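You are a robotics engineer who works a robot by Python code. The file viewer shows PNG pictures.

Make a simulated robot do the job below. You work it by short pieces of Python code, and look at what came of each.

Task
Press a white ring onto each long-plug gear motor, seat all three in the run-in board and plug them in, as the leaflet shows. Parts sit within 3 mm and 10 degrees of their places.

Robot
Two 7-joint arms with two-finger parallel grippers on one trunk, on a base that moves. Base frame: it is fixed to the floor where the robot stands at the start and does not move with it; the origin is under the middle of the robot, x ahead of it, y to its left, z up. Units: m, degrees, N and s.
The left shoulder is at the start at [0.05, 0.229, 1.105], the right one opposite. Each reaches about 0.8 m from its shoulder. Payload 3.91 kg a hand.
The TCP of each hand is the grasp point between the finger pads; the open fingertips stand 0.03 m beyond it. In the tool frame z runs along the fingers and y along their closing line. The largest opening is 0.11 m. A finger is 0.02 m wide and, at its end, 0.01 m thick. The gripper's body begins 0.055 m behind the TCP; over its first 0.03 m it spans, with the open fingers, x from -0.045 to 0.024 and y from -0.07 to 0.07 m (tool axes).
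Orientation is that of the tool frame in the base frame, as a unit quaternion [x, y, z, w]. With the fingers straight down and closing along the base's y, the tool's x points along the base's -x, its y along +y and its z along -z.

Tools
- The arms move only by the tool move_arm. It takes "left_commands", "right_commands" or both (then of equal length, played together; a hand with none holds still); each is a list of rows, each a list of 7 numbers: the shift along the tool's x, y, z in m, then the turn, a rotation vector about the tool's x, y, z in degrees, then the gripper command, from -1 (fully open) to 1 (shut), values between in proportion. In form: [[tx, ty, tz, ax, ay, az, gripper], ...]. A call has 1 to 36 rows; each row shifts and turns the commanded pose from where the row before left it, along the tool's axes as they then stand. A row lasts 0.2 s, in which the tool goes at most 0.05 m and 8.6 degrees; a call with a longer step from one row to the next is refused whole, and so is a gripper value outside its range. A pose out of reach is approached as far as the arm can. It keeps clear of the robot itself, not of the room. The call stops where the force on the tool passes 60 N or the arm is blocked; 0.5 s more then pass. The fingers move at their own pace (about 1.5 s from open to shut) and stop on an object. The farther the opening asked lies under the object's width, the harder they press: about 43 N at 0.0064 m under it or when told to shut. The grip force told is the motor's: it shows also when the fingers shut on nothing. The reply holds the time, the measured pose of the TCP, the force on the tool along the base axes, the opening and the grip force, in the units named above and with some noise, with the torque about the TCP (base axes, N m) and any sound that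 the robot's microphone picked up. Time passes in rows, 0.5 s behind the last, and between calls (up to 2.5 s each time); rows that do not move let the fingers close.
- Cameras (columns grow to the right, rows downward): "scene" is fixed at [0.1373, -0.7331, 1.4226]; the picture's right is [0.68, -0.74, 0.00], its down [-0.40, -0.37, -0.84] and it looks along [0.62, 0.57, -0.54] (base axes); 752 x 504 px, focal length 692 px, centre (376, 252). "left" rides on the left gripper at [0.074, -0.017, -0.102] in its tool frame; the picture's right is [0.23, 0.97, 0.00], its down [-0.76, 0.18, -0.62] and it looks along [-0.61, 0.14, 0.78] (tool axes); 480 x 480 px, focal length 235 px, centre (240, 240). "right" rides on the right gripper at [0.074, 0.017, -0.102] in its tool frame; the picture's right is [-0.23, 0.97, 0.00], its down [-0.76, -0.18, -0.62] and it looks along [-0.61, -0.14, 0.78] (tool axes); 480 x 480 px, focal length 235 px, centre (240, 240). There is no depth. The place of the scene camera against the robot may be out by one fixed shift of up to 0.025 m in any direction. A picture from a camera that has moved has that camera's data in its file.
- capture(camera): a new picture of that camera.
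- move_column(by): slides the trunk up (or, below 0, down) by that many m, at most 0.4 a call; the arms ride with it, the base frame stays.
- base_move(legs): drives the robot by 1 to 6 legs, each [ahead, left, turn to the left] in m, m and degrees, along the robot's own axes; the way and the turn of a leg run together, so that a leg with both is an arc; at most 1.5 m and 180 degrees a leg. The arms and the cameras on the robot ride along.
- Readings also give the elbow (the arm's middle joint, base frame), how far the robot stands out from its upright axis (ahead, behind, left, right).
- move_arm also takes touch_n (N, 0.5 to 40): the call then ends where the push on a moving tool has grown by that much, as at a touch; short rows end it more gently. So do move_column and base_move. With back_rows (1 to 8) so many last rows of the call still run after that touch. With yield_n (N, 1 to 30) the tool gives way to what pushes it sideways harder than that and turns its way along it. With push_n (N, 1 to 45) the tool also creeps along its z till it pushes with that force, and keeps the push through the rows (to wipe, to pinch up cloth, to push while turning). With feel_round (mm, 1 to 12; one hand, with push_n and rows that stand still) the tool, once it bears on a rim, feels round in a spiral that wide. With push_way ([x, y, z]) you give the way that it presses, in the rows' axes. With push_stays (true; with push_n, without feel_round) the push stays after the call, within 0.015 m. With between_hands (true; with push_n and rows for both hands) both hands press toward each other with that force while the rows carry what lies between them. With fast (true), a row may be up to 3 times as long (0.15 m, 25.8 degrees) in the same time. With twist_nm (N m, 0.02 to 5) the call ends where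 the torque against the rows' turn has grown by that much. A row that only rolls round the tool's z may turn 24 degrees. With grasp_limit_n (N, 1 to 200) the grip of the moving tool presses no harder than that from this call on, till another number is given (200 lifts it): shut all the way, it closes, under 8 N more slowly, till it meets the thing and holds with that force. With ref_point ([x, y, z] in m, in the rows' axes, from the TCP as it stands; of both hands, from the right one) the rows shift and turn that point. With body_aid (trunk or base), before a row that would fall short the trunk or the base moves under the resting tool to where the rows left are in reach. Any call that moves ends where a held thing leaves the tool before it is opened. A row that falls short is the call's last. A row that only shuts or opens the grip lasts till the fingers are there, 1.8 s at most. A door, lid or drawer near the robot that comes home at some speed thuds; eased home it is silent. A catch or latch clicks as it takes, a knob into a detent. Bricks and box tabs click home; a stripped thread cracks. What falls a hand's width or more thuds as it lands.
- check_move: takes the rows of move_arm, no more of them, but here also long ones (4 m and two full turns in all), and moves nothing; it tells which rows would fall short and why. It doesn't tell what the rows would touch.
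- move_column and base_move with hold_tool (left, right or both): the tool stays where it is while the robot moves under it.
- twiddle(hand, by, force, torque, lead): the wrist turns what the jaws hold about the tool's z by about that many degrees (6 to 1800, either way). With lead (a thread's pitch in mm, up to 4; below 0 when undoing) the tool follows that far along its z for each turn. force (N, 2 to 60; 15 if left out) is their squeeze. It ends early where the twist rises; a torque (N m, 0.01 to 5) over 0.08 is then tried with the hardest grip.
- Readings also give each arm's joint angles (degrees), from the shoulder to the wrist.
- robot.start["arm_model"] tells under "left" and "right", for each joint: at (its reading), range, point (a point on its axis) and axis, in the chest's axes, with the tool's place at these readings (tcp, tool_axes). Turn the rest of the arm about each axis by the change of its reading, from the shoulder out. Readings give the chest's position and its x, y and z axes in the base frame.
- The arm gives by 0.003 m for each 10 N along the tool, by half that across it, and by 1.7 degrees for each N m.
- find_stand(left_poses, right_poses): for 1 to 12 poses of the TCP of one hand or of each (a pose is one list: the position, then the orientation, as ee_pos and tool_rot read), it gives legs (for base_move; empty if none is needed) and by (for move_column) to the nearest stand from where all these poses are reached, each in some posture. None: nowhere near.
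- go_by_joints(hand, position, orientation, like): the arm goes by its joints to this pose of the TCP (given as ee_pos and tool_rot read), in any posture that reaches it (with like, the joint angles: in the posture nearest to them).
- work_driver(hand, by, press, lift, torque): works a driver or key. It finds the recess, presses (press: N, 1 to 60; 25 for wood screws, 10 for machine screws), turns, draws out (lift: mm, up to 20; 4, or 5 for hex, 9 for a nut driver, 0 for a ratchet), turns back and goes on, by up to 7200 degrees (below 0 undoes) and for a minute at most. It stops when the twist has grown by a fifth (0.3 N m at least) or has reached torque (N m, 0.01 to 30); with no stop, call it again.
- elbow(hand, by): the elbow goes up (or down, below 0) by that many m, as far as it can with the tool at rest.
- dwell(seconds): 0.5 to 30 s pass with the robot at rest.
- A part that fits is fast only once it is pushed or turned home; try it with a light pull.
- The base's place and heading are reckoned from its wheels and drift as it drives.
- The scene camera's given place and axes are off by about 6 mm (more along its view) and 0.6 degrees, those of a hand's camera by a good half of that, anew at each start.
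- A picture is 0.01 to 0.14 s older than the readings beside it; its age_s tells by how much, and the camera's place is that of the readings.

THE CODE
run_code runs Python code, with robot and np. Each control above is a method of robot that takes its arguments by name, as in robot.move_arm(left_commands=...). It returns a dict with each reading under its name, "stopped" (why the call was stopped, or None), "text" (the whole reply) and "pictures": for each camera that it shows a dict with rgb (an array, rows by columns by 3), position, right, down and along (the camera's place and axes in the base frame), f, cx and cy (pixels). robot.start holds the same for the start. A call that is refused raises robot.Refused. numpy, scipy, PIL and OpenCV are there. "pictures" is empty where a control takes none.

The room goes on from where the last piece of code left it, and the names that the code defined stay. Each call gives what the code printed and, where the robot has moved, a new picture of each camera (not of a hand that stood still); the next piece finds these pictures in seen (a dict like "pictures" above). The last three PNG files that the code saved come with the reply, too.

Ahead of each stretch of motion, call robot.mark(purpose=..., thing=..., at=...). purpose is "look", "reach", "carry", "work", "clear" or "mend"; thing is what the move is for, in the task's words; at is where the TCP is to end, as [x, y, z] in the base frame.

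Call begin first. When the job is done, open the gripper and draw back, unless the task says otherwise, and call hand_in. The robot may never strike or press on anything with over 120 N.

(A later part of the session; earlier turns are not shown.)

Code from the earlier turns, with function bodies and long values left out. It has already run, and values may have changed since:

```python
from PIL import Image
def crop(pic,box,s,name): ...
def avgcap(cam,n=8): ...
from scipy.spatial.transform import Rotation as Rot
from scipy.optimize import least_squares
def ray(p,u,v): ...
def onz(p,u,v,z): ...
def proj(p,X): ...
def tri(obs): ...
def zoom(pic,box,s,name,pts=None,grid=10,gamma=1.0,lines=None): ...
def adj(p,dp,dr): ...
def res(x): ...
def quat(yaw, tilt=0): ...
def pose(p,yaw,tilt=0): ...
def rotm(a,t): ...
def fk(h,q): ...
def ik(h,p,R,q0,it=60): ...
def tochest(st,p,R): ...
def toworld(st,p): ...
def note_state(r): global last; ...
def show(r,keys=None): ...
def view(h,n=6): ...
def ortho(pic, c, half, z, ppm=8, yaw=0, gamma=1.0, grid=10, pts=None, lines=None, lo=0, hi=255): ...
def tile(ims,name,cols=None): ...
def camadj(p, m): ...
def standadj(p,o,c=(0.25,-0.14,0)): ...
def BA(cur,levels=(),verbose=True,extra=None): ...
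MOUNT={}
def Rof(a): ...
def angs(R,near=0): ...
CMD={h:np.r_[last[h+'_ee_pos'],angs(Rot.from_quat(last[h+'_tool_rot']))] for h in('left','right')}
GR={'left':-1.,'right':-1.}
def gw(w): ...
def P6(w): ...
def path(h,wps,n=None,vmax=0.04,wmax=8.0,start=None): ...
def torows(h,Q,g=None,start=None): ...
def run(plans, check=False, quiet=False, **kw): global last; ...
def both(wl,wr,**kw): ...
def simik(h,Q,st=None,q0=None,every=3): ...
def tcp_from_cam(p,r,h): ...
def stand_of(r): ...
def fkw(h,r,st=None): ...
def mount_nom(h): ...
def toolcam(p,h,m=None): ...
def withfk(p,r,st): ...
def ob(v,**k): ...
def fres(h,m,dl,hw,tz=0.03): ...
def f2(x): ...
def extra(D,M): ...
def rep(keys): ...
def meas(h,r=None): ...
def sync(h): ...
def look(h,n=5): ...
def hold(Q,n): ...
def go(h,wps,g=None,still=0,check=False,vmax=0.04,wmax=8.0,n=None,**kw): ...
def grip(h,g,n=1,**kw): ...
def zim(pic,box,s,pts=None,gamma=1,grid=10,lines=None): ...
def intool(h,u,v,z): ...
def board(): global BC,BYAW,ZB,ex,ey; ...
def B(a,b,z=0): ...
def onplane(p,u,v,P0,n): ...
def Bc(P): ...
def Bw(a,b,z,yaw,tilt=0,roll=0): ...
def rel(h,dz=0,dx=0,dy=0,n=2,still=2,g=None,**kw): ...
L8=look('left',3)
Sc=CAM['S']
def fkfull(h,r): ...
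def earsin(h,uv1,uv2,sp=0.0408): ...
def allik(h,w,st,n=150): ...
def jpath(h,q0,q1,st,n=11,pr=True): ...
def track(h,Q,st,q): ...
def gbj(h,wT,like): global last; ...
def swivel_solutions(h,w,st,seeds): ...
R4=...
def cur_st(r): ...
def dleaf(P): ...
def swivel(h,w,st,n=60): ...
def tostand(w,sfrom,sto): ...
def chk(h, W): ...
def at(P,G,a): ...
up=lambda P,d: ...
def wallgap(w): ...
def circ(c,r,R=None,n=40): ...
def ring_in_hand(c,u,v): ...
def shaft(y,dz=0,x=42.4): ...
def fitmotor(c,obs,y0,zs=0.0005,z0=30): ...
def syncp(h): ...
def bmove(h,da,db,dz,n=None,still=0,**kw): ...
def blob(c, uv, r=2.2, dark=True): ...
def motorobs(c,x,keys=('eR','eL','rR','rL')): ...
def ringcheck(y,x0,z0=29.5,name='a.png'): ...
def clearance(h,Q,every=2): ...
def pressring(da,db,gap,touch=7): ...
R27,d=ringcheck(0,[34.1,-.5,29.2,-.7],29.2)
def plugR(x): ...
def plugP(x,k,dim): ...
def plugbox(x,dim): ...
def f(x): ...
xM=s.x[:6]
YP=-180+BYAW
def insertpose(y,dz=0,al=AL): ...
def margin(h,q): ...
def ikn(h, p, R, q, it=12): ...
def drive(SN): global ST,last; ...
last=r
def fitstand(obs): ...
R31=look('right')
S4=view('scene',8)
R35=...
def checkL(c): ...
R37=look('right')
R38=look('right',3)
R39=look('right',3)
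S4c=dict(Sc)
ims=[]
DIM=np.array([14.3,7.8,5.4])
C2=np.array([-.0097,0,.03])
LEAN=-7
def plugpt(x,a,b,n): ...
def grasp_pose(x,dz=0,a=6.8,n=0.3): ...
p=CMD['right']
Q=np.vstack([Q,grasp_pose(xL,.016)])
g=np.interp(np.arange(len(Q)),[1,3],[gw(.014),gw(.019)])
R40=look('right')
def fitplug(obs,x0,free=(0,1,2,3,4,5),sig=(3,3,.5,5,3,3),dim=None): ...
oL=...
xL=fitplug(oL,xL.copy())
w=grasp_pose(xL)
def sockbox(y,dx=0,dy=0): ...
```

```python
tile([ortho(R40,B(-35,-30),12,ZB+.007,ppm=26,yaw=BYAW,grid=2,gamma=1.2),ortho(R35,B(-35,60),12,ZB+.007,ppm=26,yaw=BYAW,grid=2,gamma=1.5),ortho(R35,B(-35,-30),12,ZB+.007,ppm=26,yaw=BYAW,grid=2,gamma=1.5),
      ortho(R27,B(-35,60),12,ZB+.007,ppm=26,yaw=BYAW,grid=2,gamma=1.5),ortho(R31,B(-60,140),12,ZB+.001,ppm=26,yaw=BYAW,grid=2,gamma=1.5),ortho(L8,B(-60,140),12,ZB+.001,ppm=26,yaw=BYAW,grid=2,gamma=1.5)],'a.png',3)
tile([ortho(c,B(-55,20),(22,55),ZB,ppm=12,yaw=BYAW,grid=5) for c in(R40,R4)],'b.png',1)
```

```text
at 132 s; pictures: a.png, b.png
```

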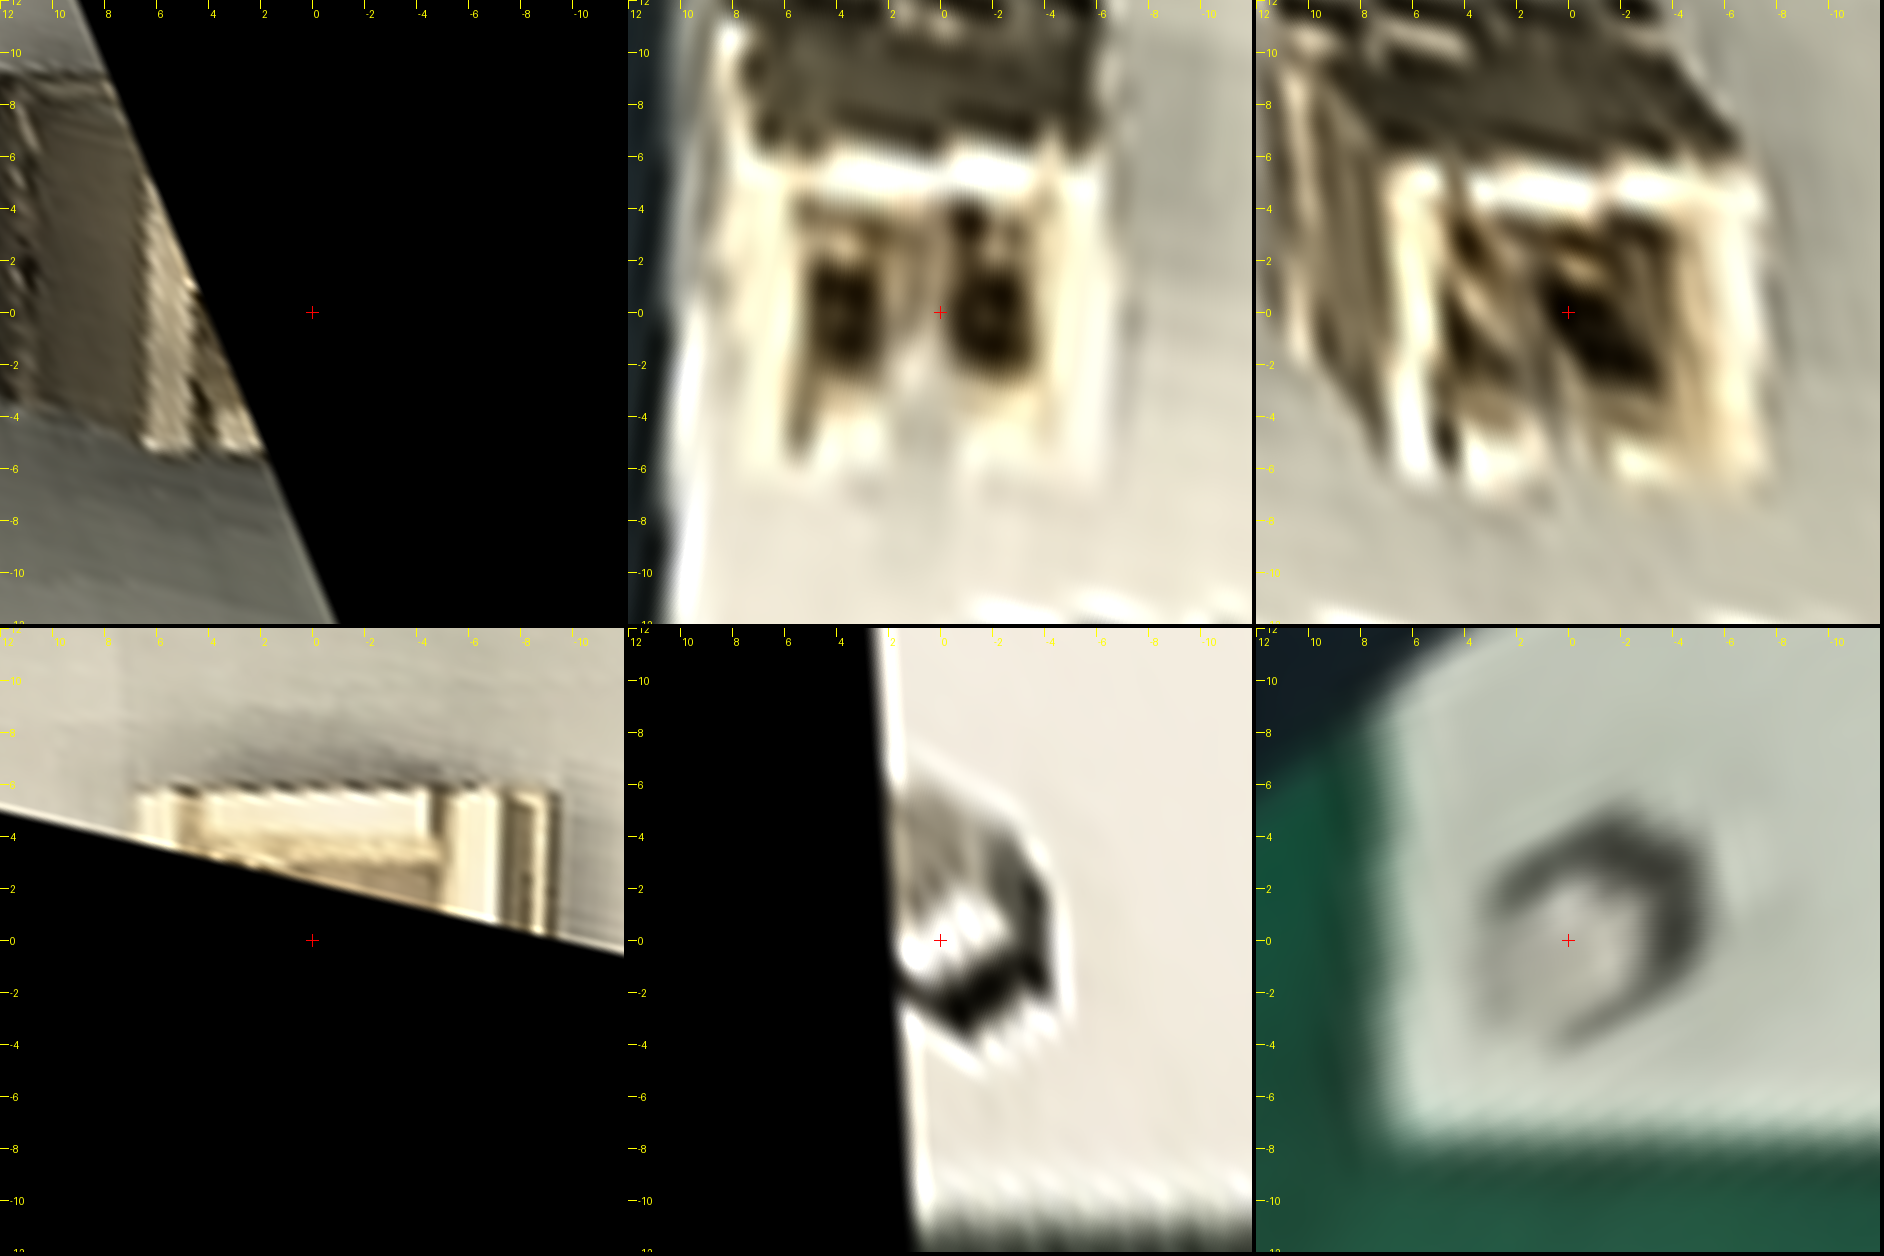

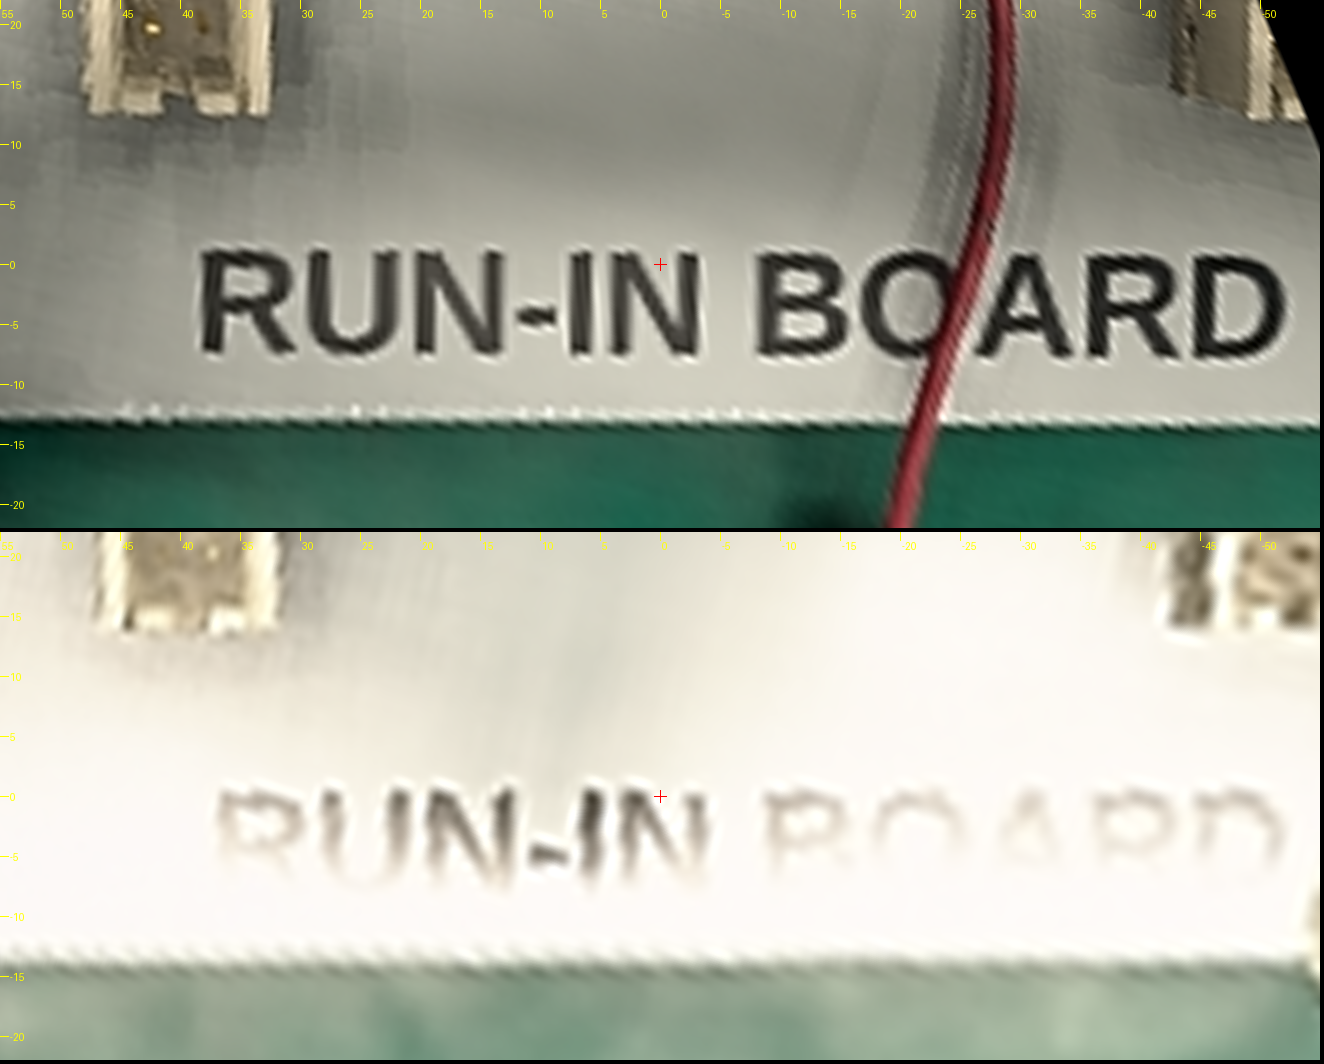

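```python
xL=np.array([-97.8,91.8,-8.0,-0.3,19.9,0])
CMD['right'][:3]+=0.5*(meas('right')-CMD['right'])[:3]
go('right',[grasp_pose(xL,.008),grasp_pose(xL)],vmax=0.004,touch_n=4,still=1)
R41=look('right')
def c2inplug(c,x): return plugR(x).inv().apply(c['tcp']+c['Rt'].apply(C2)-B(*x[:3]))*1000
print('C2 in the plug frame',c2inplug(R41,xL))
tile([zim(R41,(205,175,275,245),13,gamma=.8,lines=[proj(R41,e) for e in plugbox(xL,DIM)])],'a.png')
tile([ortho(R41,B(-35,60),12,ZB+.007,ppm=26,yaw=BYAW,grid=2,gamma=1.),ortho(R41,B(-60,140),12,ZB+.001,ppm=26,yaw=BYAW,grid=2,gamma=1.5)],'b.png')
```

```text
right rows 7 meas-cmd [-0.6   0.21  0.2  -0.21 -0.29 -0.07]
t 133.8 stopped None
right [ 0.6139 -0.0508  0.8328] ypr [177.36  -7.22   0.05] F [-0.6, 0.6, -0.6] M [-0.02, 0.03, -0.04] w 0.0193 gf 0.0 q [86.0, 2.5, -86.9, 64.5, -87.6, 91.5, 86.0] elb [0.5817, -0.3495, 1.0181]
  | right joints allow a turn about the tool's z of: [80.0, -250.0]
C2 in the plug frame [6.1801 0.191  0.8104]
at 134 s; pictures: scene, right, a.png, b.png
```

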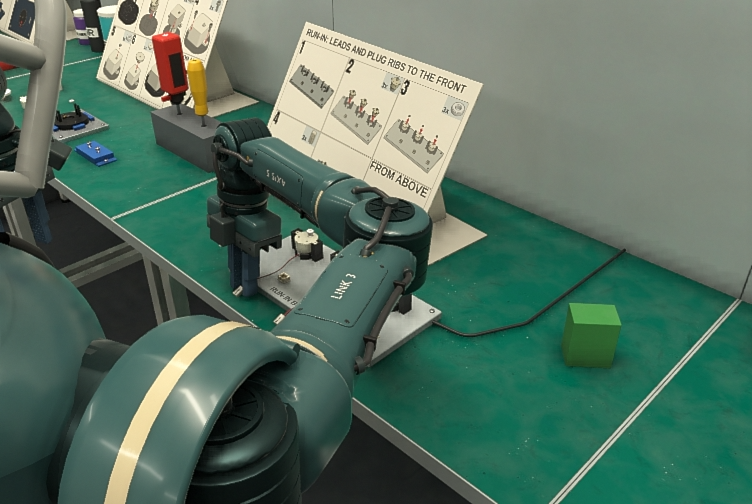

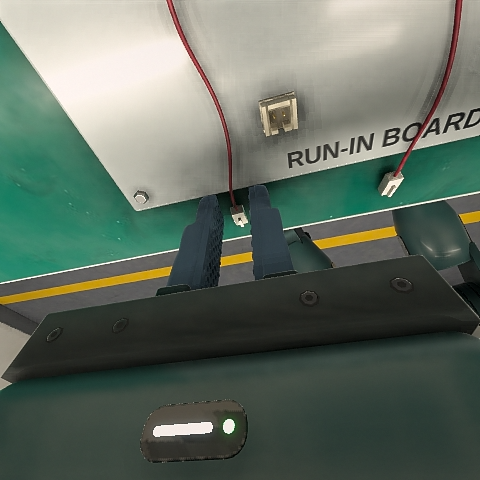

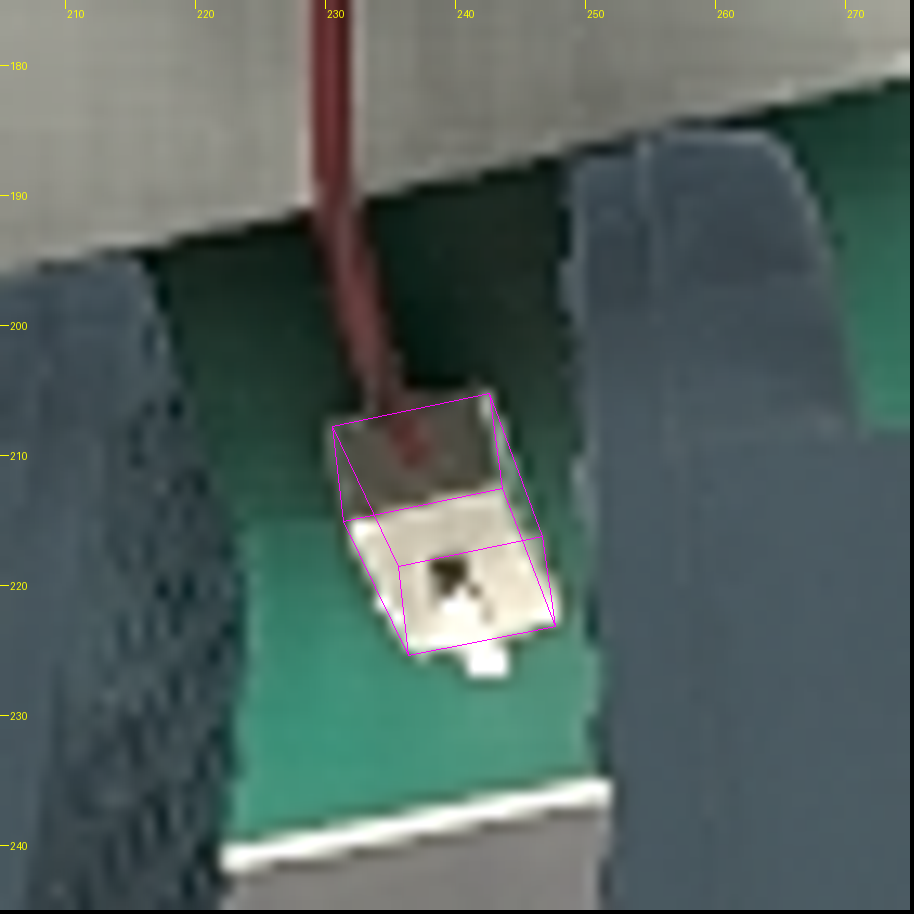

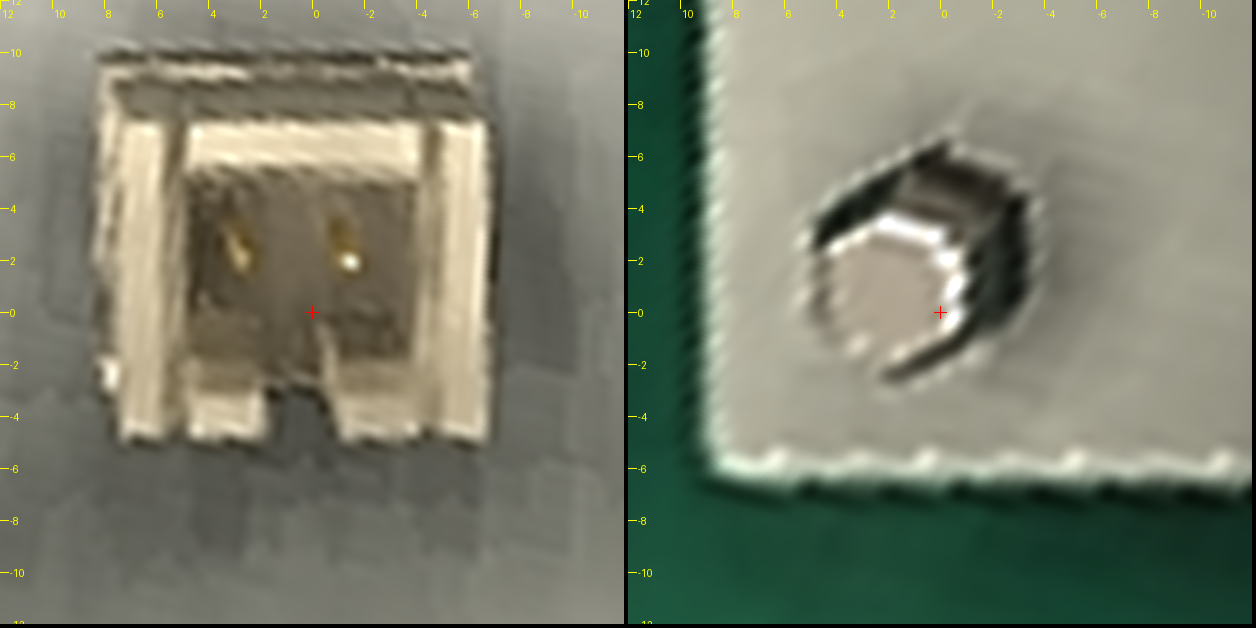

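```python
c=look('right')
print(c2inplug(c,xL))
Image.fromarray(np.clip(c['rgb'],0,255).astype('uint8')).resize((960,960),Image.BICUBIC).save('/tmp/a.png')
uv=proj(c,plugpt(xL,7,0,0)); print(uv)
box=(int(uv[0])-50,int(uv[1])-50,int(uv[0])+50,int(uv[1])+50)
tile([zim(c,box,7,gamma=.7),zim(c,box,7,gamma=.7,lines=[proj(c,l) for l in plugbox(xL,DIM)])],'/tmp/b.png')
s=view('scene'); Image.fromarray(np.clip(s['rgb'],0,255).astype('uint8')).resize((1504,1008),Image.BICUBIC).save('/tmp/c.png')
print(last['text'])
```

```text
[6.1801 0.191  0.8104]
[239.4699 215.843 ]
time_s: 133.8
left_ee_pos: [0.3921, 0.0999, 0.9385]
left_tool_rot: [0.813, -0.582, 0.002, 0.003]
left_force: [0.4, 0.2, 0.3]
left_moment: [-0.03, 0.02, 0.04]
left_gripper_width: 0.0499
left_grip_force: 0.0
left_joint angles: [113.8, 68.1, -98.2, 126.4, -74.4, 95.8, -34.0]
left_elbow: [0.1398, 0.2646, 1.0937]
right_ee_pos: [0.6139, -0.0508, 0.8328]
right_tool_rot: [0.998, -0.023, -0.063, -0.001]
right_force: [-0.6, 0.6, -0.6]
right_moment: [-0.02, 0.03, -0.04]
right_gripper_width: 0.0193
right_grip_force: 0.0
right_joint angles: [86.0, 2.5, -86.9, 64.5, -87.6, 91.5, 86.0]
right_elbow: [0.5817, -0.3495, 1.0181]
right joints allow a turn about the tool's z of: [80.0, -250.0]
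trunk travel left (down, up): [-0.26, 0.243]
robot x, y, heading: [0.1651, -0.2694, 21.3]
stands out: [0.596, 0.295, 0.572, 0.295]
chest position: [0.165, -0.27, 1.0401]
chest axes: [[0.932, 0.3626, 0.0], [-0.3626, 0.932, 0.0], [0.0, 0.0, 1.0]]
at 134 s; pictures: a.png, b.png, c.png
```

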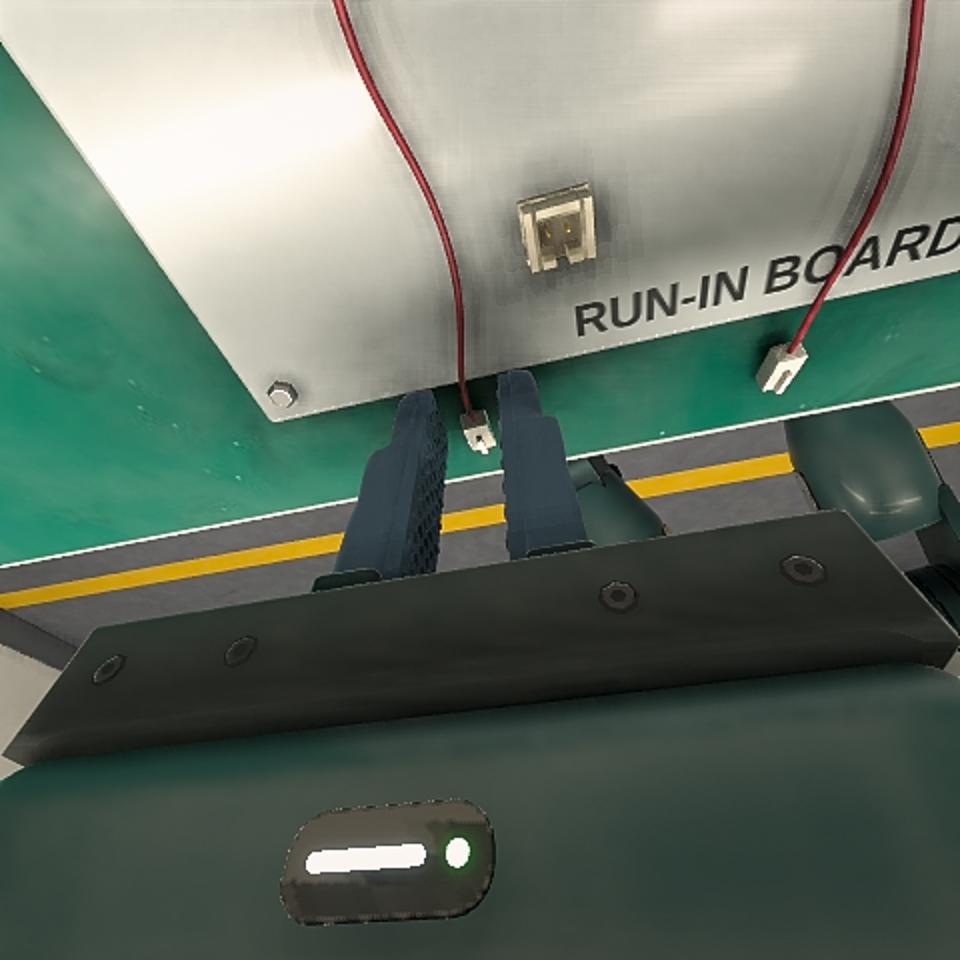

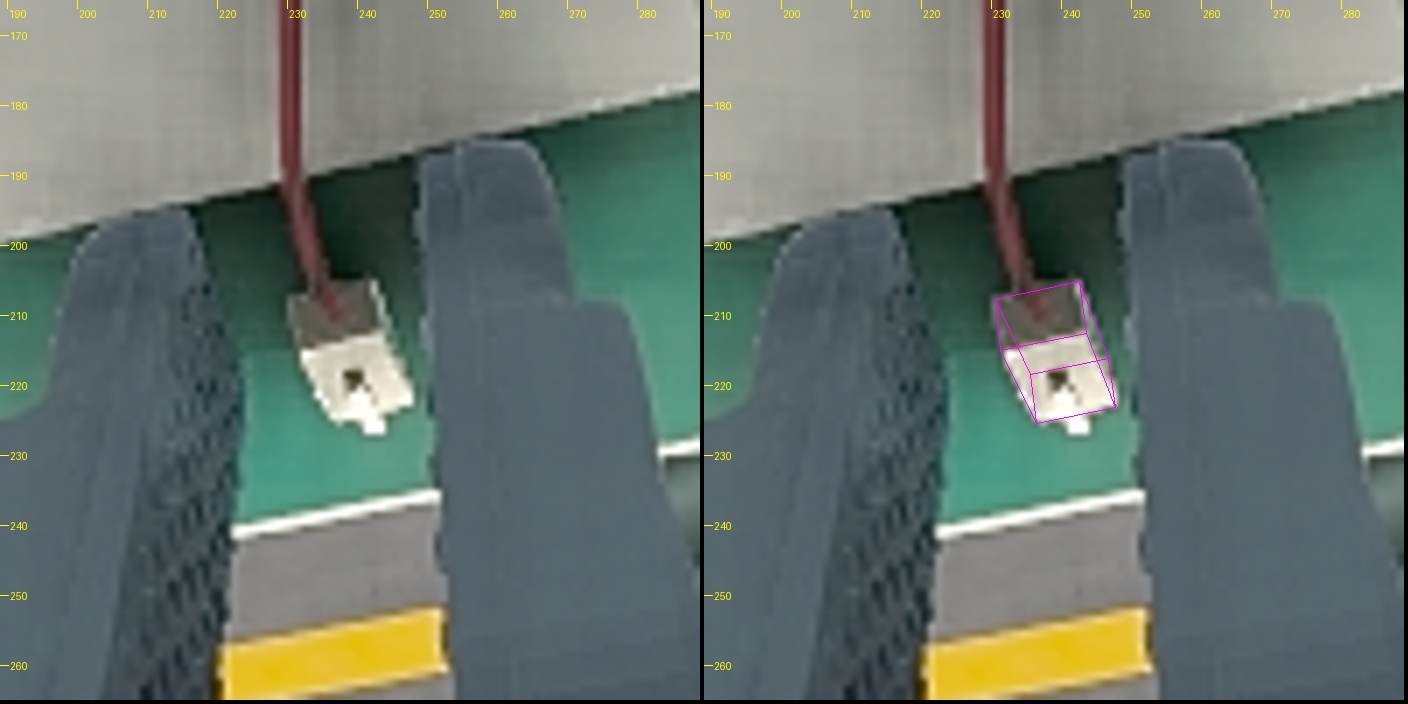

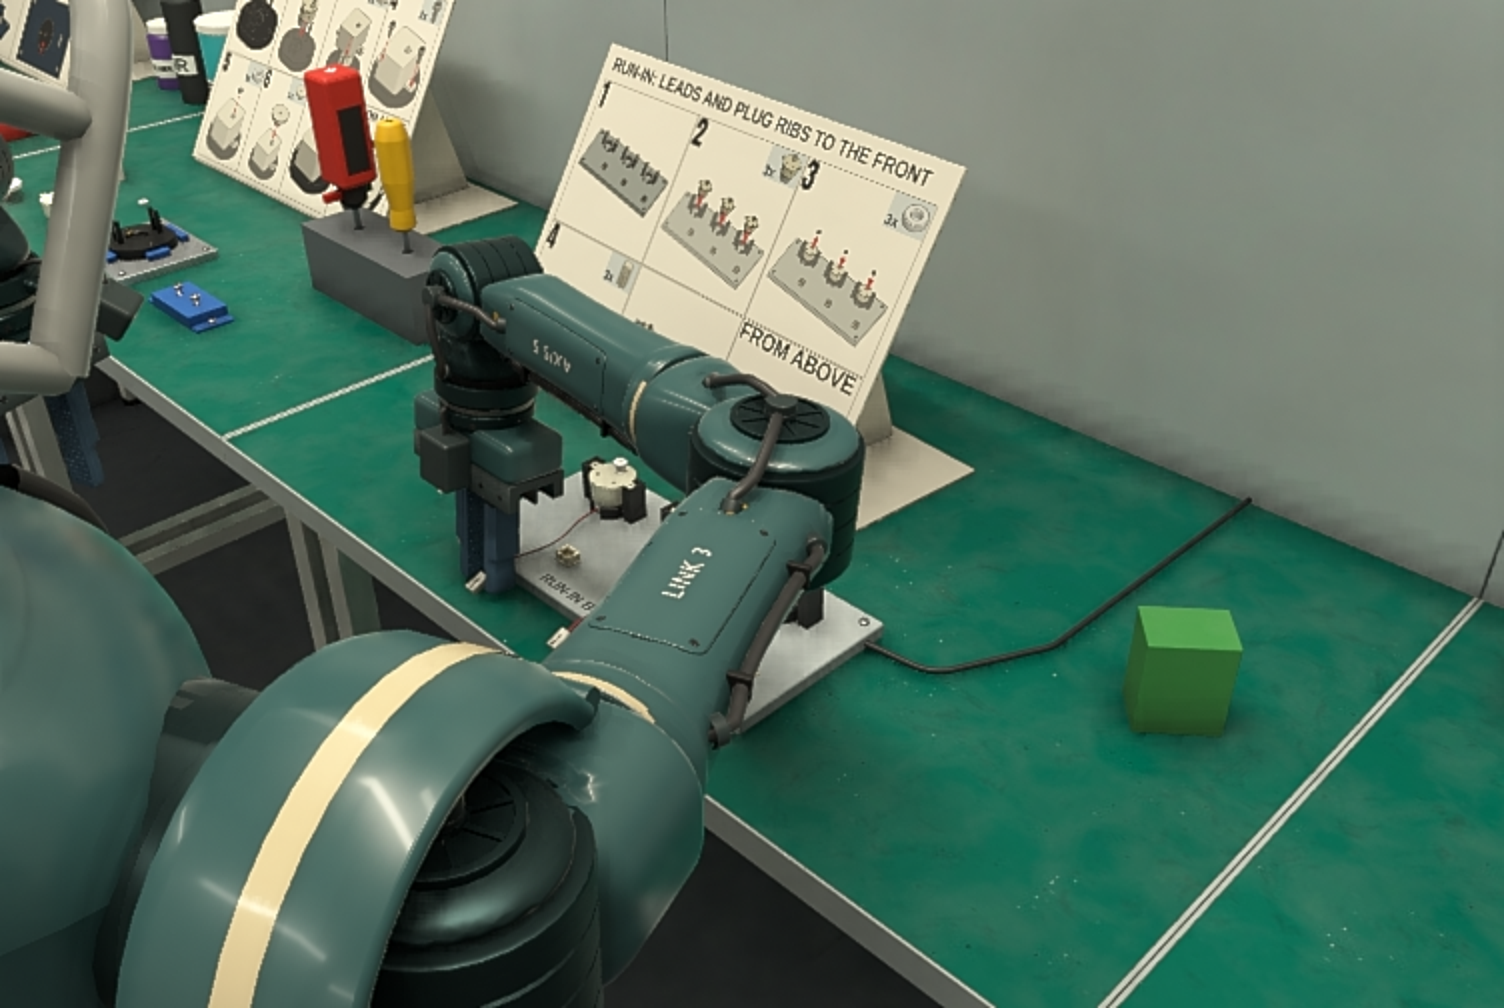

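```python
Pg=CMD['right'].copy(); Pg[:3]+=ex*0.0006+np.array([0,0,-0.0002])
robot.mark(purpose='reach',thing='plug of the left gear motor',at=[float(v) for v in Pg[:3]])
r=run({'right':(np.array([Pg,Pg,Pg]),np.array([GR['right'],1.0,1.0]))},grasp_limit_n=40)
R42=c=look('right')
print(c2inplug(c,xL))
tile([zim(c,box,7,gamma=.7),zim(c,box,7,gamma=.7,lines=[proj(c,l) for l in plugbox(xL,DIM)])],'/tmp/b.png')
```

```text
right rows 3 meas-cmd [-0.48 -0.35  0.37 -0.21 -0.29 -0.06]
t 134.7 stopped None
right [ 0.6142 -0.0524  0.8338] ypr [177.36  -7.22   0.05] F [0.5, -1.0, 0.2] M [0.03, 0.01, 0.01] w 0.0069 gf 42.4 q [86.0, 2.6, -86.9, 64.5, -87.6, 91.5, 85.9] elb [0.5817, -0.3495, 1.0181]
  | right joints allow a turn about the tool's z of: [80.0, -250.0]
[ 6.8804 -0.3507  0.5211]
at 135 s; pictures: scene, right, b.png
```

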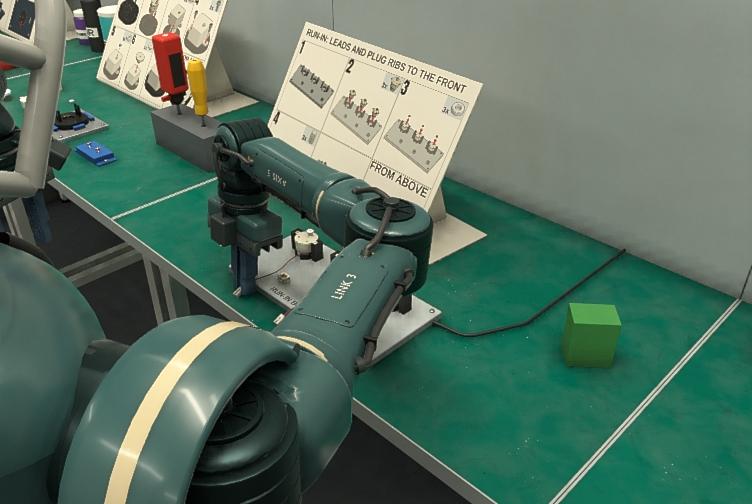

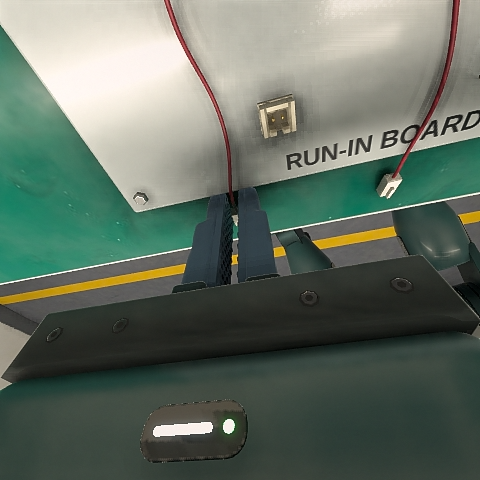

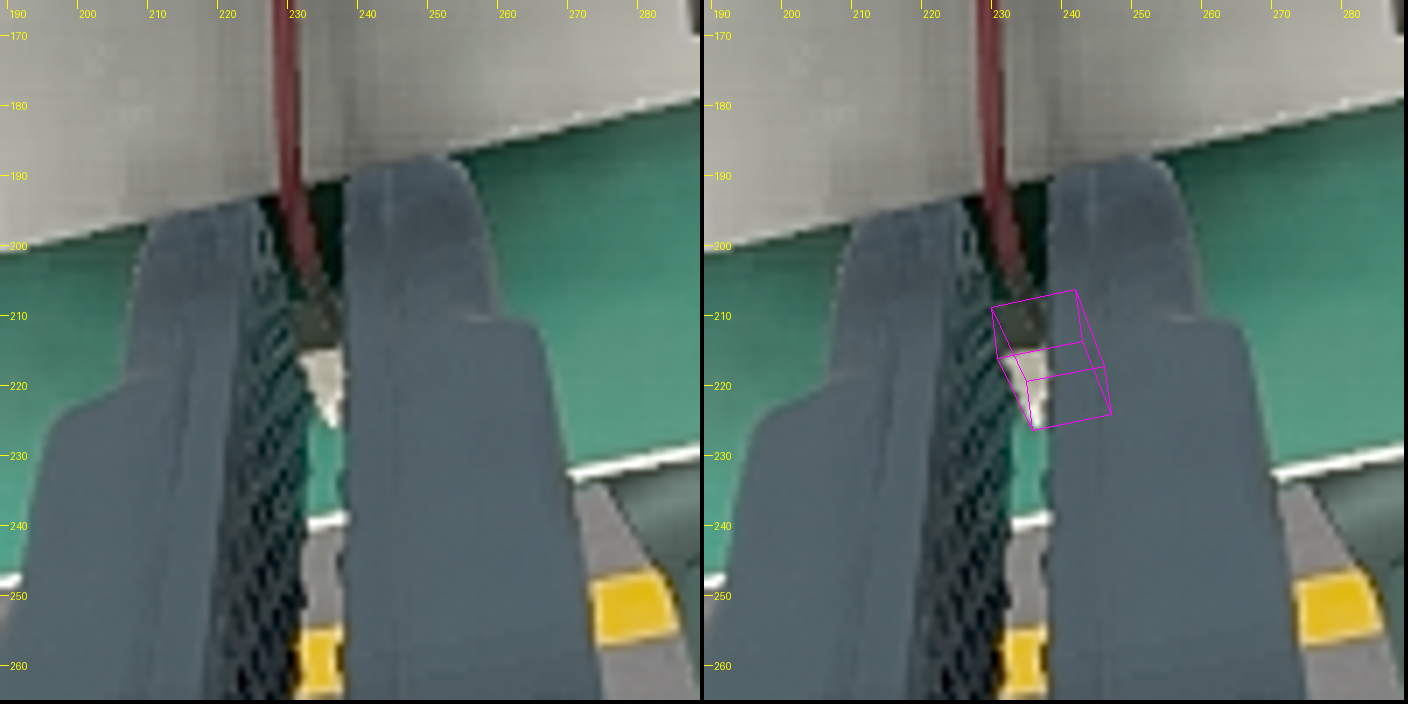

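```python
def plugintool(c,x):
    Rp=c['Rt'].inv()*plugR(x); p=c['Rt'].inv().apply(B(*x[:3])-c['tcp']); return p,Rp
pT,RpT=plugintool(R42,xL); print(pT*1000, RpT.as_matrix().round(3))
# pads square the plug: keep only the pitch
def squared(pT,RpT):
    a=RpT.apply([1,0,0]); th=np.degrees(np.arctan2(-a[2],a[0]))
    return np.array([pT[0],0,pT[2]]),th
GT,TH=squared(pT,RpT); print(GT*1000,TH)
def Rplug(th):
    a=np.array([np.cos(np.radians(th)),0,-np.sin(np.radians(th))]); b=np.array([0,-1,0.]); return Rot.from_matrix(np.c_[a,b,np.cross(a,b)])
print(Rplug(TH).as_matrix().round(3))
def heldpt(c,a,b,n,G=None,th=None):
    G=GT if G is None else G; th=TH if th is None else th
    return c['tcp']+c['Rt'].apply(G+Rplug(th).apply(np.array([a,b,n])/1000))
def heldbox(c,G=None,th=None):
    E=[[(0,1,1),(1,1,1),(1,-1,1),(0,-1,1),(0,1,1)],[(0,1,-1),(1,1,-1),(1,-1,-1),(0,-1,-1),(0,1,-1)]]+[[(a,b,1),(a,b,-1)] for a in(0,1) for b in(1,-1)]
    return [np.array([heldpt(c,k[0]*DIM[0],k[1]*DIM[1]/2,k[2]*DIM[2]/2,G,th) for k in e]) for e in E]
TI=90-TH
print('insert tilt',TI, (Rof([YP,TI,0])*Rplug(TH)).as_matrix().round(3))
def tipw(a,b,z,tilt,yaw=None): return at(B(a,b,z),GT,[YP if yaw is None else yaw,tilt,0])
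print(Bc(CMD['right'][:3]+Rof(CMD['right'][3:]).apply(GT)))
W=[tipw(-97,91.5,6,-5),tipw(-85,90,20,22),tipw(-58,86,22,TI)]
Q=path('right',W,vmax=0.02,wmax=6.5); print(len(Q))
for q in Q:
    R=Rof(q[3:]); print(Bc(q[:3]+R.apply(GT)).round(1),Bc(q[:3]+R.apply([.0097,0,.03])).round(1),Bc(q[:3]+R.apply([-.045,0,-.055])).round(0),q[4].round(1))
r=run({'right':(Q,None)},check=True)
r=chk('right',[W[-1],tipw(-35,60,12,TI),tipw(-35,60,2,TI)])
```

```text
[-15.5835  -0.3318  33.6068] [[ 0.89  -0.004 -0.457]
 [-0.003 -1.     0.002]
 [-0.457 -0.001 -0.89 ]]
[-15.5835   0.      33.6068] 27.185426430223163
[[ 0.89   0.    -0.457]
 [ 0.    -1.    -0.   ]
 [-0.457  0.    -0.89 ]]
insert tilt 62.81457356977684 [[ 0.     0.045 -0.999]
 [ 0.     0.999  0.045]
 [ 1.     0.    -0.   ]]
[-97.1874  91.7999  -8.4662]
14
[-97.2  91.7  -4.3] [-71.7  91.6  -3.6] [-116.   92.   87.] -6.6
[-96.8  91.4   7.3] [-71.4  91.4   9. ] [-119.   91.   98.] -4.3
[-94.9  91.1  14. ] [-69.8  91.1  18.4] [-127.   91.  102.] 1.8
[-92.4  90.8  17.3] [-67.9  90.8  24.3] [-134.   91.  101.] 8.0
[-89.5  90.4  19.2] [-65.9  90.4  28.8] [-140.   90.   98.] 14.1
[-86.1  90.1  20. ] [-63.6  90.1  32.1] [-144.   90.   93.] 20.3
[-82.1  89.7  20. ] [-61.1  89.7  34.4] [-148.   90.   86.] 26.4
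[-78.1  89.2  20.2] [-58.7  89.2  36.8] [-151.   89.   79.] 32.6
[-74.   88.7  20.6] [-56.6  88.7  39.3] [-152.   89.   71.] 38.8
[-70.   88.1  21.2] [-54.6  88.1  41.6] [-153.   88.   63.] 44.9
[-65.9  87.4  21.7] [-52.8  87.4  43.6] [-153.   87.   54.] 51.1
[-61.8  86.7  22. ] [-51.1  86.7  45.2] [-152.   87.   45.] 57.2
[-58.9  86.2  22. ] [-50.   86.2  46. ] [-151.   86.   39.] 61.4
[-58.  86.  22.] [-49.7  86.   46.1] [-150.   86.   36.] 62.8
every row is in reach
rows of the waypoints [2, 3, 4]
every row is in reach
at 135 s; pictures: scene
```

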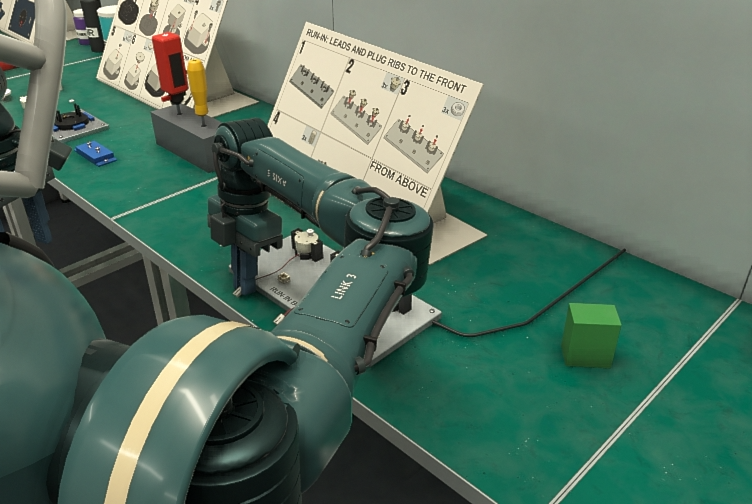

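```python
Qf=np.vstack([Q,path('right',[tipw(-35,60,12,TI),tipw(-35,60,2,TI)],start=Q[-1],vmax=.01)])
simik('right',Qf,every=2); clearance('right',Qf,every=3)
```

```text
0 [   0.617   -0.051    0.838 -182.76    -6.605    0.   ] [ 87.   3. -87.  64. -88.  92.  86.] 0.0 [ 0.581 -0.347  1.023]
2 [   0.614   -0.051    0.859 -182.553    1.816    0.   ] [ 90.   3. -89.  71. -92.  91.  92.] 0.0 [ 0.583 -0.351  1.042]
4 [   0.612   -0.052    0.867 -182.553   14.128    0.   ] [  94.    3.  -93.   79. -100.   91.  100.] 0.0 [ 0.582 -0.35   1.059]
6 [   0.611   -0.053    0.868 -182.553   26.439    0.   ] [  96.    2.  -98.   85. -108.   91.  108.] 0.0 [ 0.579 -0.343  1.071]
8 [   0.612   -0.054    0.868 -182.553   38.751    0.   ] [  98.   -1. -103.   89. -117.   93.  115.] 0.0 [ 0.572 -0.331  1.08 ]
10 [   0.612   -0.055    0.866 -182.553   51.063    0.   ] [  99.   -4. -109.   92. -125.   97.  122.] 0.0 [ 0.563 -0.315  1.084]
12 [   0.613   -0.056    0.863 -182.553   61.416    0.   ] [ 100.   -8. -115.   92. -131.  101.  128.] 0.0 [ 0.553 -0.299  1.082]
14 [   0.615   -0.058    0.862 -182.553   62.815    0.   ] [ 100.   -8. -116.   93. -132.  101.  128.] 0.0 [ 0.553 -0.298  1.082]
16 [   0.625   -0.071    0.861 -182.553   62.815    0.   ] [ 100.   -6. -116.   95. -133.  100.  129.] 0.0 [ 0.56  -0.311  1.085]
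18 [   0.635   -0.084    0.851 -182.553   62.815    0.   ] [  99.   -3. -118.   96. -134.   99.  129.] 0.0 [ 0.566 -0.321  1.082]
20 [   0.635   -0.084    0.842 -182.553   62.815    0.   ] [  98.   -4. -119.   96. -135.   99.  130.] 0.0 [ 0.566 -0.319  1.076]
0 [   0.617   -0.051    0.838 -182.76    -6.605] forearm 219 wrist 204 cam 121 body 174 wall 495 [ 0.583 -0.348  1.023] 0.0
3 [   0.613   -0.052    0.864 -182.553    7.972] forearm 258 wrist 261 cam 171 body 205 wall 491 [ 0.585 -0.351  1.051] 0.0
6 [   0.611   -0.053    0.868 -182.553   26.439] forearm 279 wrist 306 cam 218 body 226 wall 483 [ 0.58  -0.343  1.072] 0.0
9 [   0.612   -0.054    0.867 -182.553   44.907] forearm 287 wrist 330 cam 255 body 239 wall 472 [ 0.569 -0.323  1.083] 0.0
12 [   0.613   -0.056    0.863 -182.553   61.416] forearm 291 wrist 336 cam 278 body 245 wall 463 [ 0.555 -0.298  1.083] 0.0
15 [   0.619   -0.064    0.862 -182.553   62.815] forearm 291 wrist 329 cam 274 body 239 wall 456 [ 0.557 -0.303  1.084] 0.0001
18 [   0.635   -0.084    0.851 -182.553   62.815] forearm 287 wrist 308 cam 252 body 218 wall 439 [ 0.567 -0.32   1.082] 0.0
20 [   0.635   -0.084    0.842 -182.553   62.815] forearm 284 wrist 305 cam 248 body 214 wall 439 [ 0.567 -0.318  1.077] 0.0
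at 135 s; pictures: none, as the robot has not moved
```

```python
robot.mark(purpose='carry',thing='plug of the left gear motor',at=[float(v) for v in tipw(-35,60,10,TI)[:3]])
Q=path('right',W,vmax=0.016,wmax=6.0)
r=run({'right':(hold(Q,1),None)})
R43=c=look('right')
Image.fromarray(np.clip(c['rgb'],0,255).astype('uint8')).resize((960,960),Image.BICUBIC).save('/tmp/a.png')
tile([zim(c,box,7,gamma=.7),zim(c,box,7,gamma=.7,lines=[proj(c,l) for l in heldbox(c)])],'/tmp/b.png')
print(Bc(heldpt(c,0,0,0)))
```

```text
right rows 16 meas-cmd [-0.45  1.05  0.93  0.49 -0.24 -0.34]
t 138.0 stopped None
right [ 0.6112 -0.0565  0.8631] ypr [178.23  62.58   0.4 ] F [-0.2, -0.6, -0.2] M [0.02, 0.05, -0.01] w 0.0069 gf 43.4 q [99.2, -8.5, -114.8, 92.6, -132.5, 101.5, 127.7] elb [0.5548, -0.2967, 1.079]
  | right joints allow a turn about the tool's z of: [60.0, -170.0]
[-58.6145  87.0154  22.8299]
at 138 s; pictures: scene, right, a.png, b.png
```

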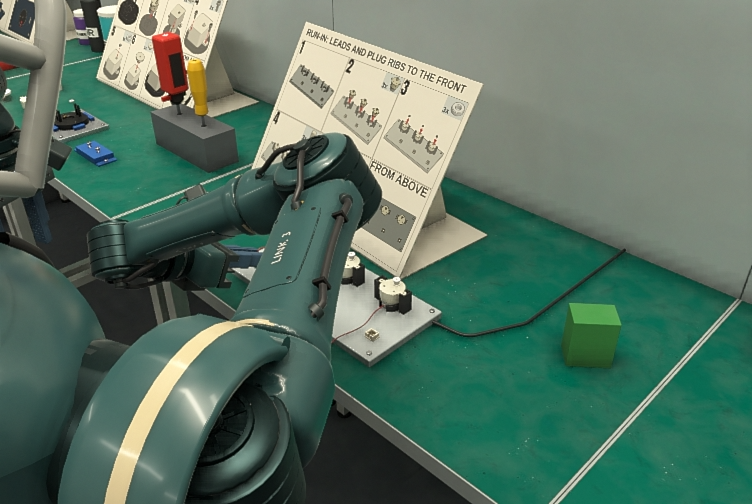

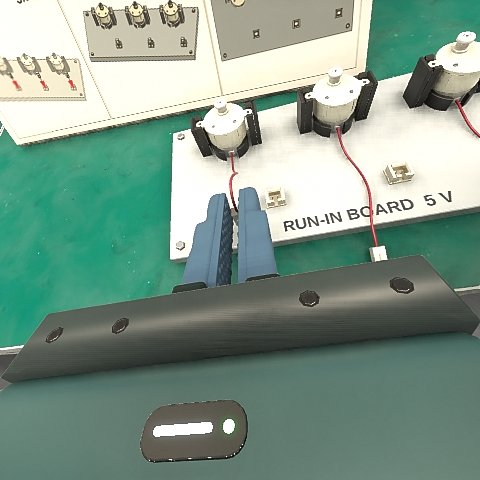

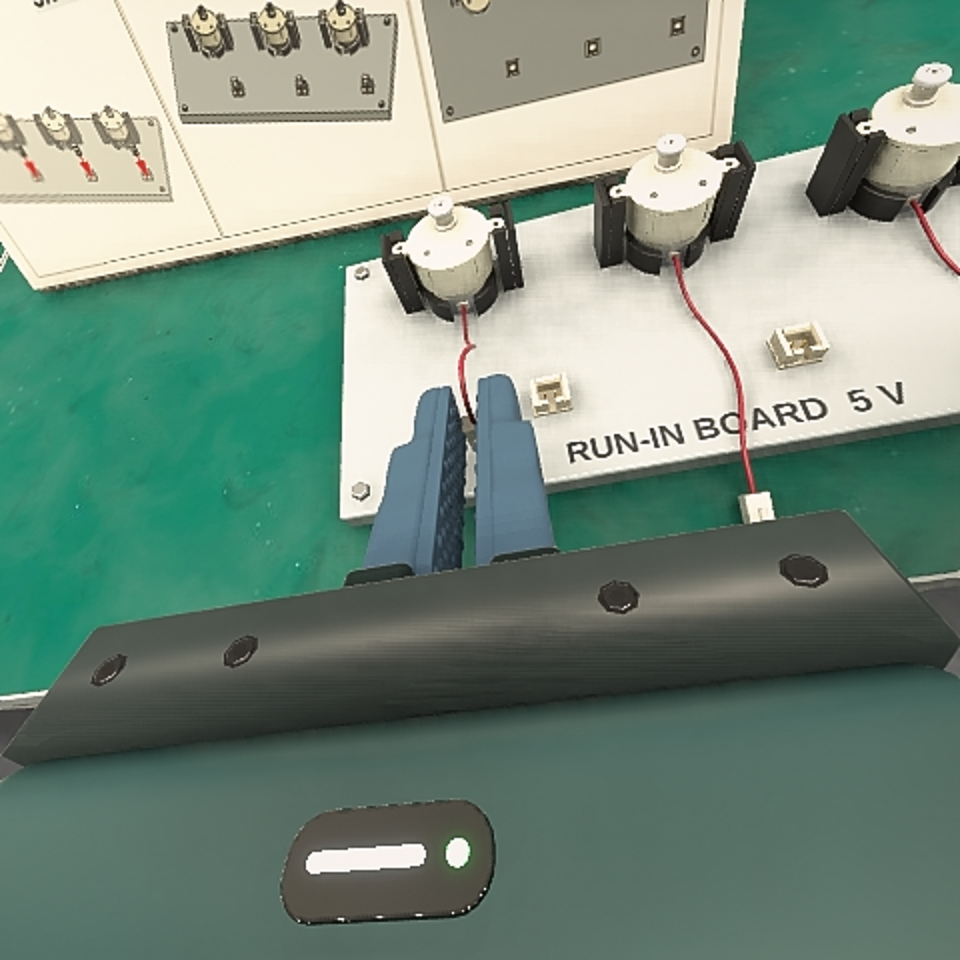

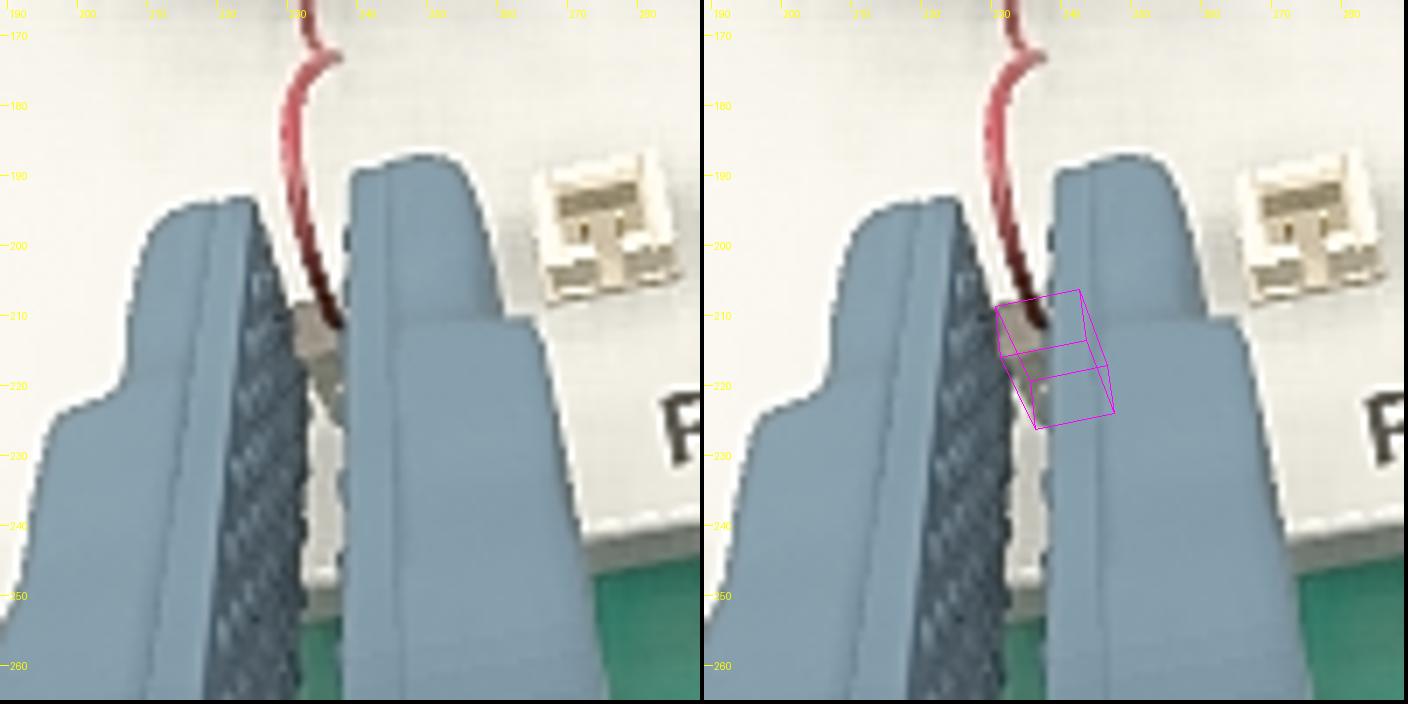

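```python
c=R43
def around(c,P,h=20,s=12,lines=None,gamma=1.6,pts=None):
    u,v=proj(c,P); bx=(int(u)-h,int(v)-h,int(u)+h,int(v)+h)
    return zim(c,bx,s,gamma=gamma,grid=5,lines=None if lines is None else [proj(c,l) for l in lines],pts=None if pts is None else proj(c,pts))
ims=[]
for y in(60,-30):
    ims+=[around(c,B(-35,y,5),gamma=2),around(c,B(-35,y,5),gamma=2,lines=sockbox(y))]
tile(ims,'/tmp/a.png',2)
ims=[around(c,B(a,b,z),h=14,s=14,pts=np.array([B(a,b,z)]),gamma=1.5) for a,b,z in((35,90,38),(35,0,38),(35,-90,38),(-70,150,0),(70,150,0),(-60,140,2))]
tile(ims,'/tmp/b.png',3)
print(MOUNT)
```

```text
{'scene': array([ 0.0047,  0.0206,  0.0201, -0.007 ,  0.0043,  0.0056]), 'left': array([-0.0025, -0.0029,  0.0039,  0.0032, -0.0041,  0.0026]), 'right': array([ 0.0022, -0.0006,  0.0032,  0.0012,  0.0018,  0.0033])}
at 138 s; pictures: a.png, b.png
```

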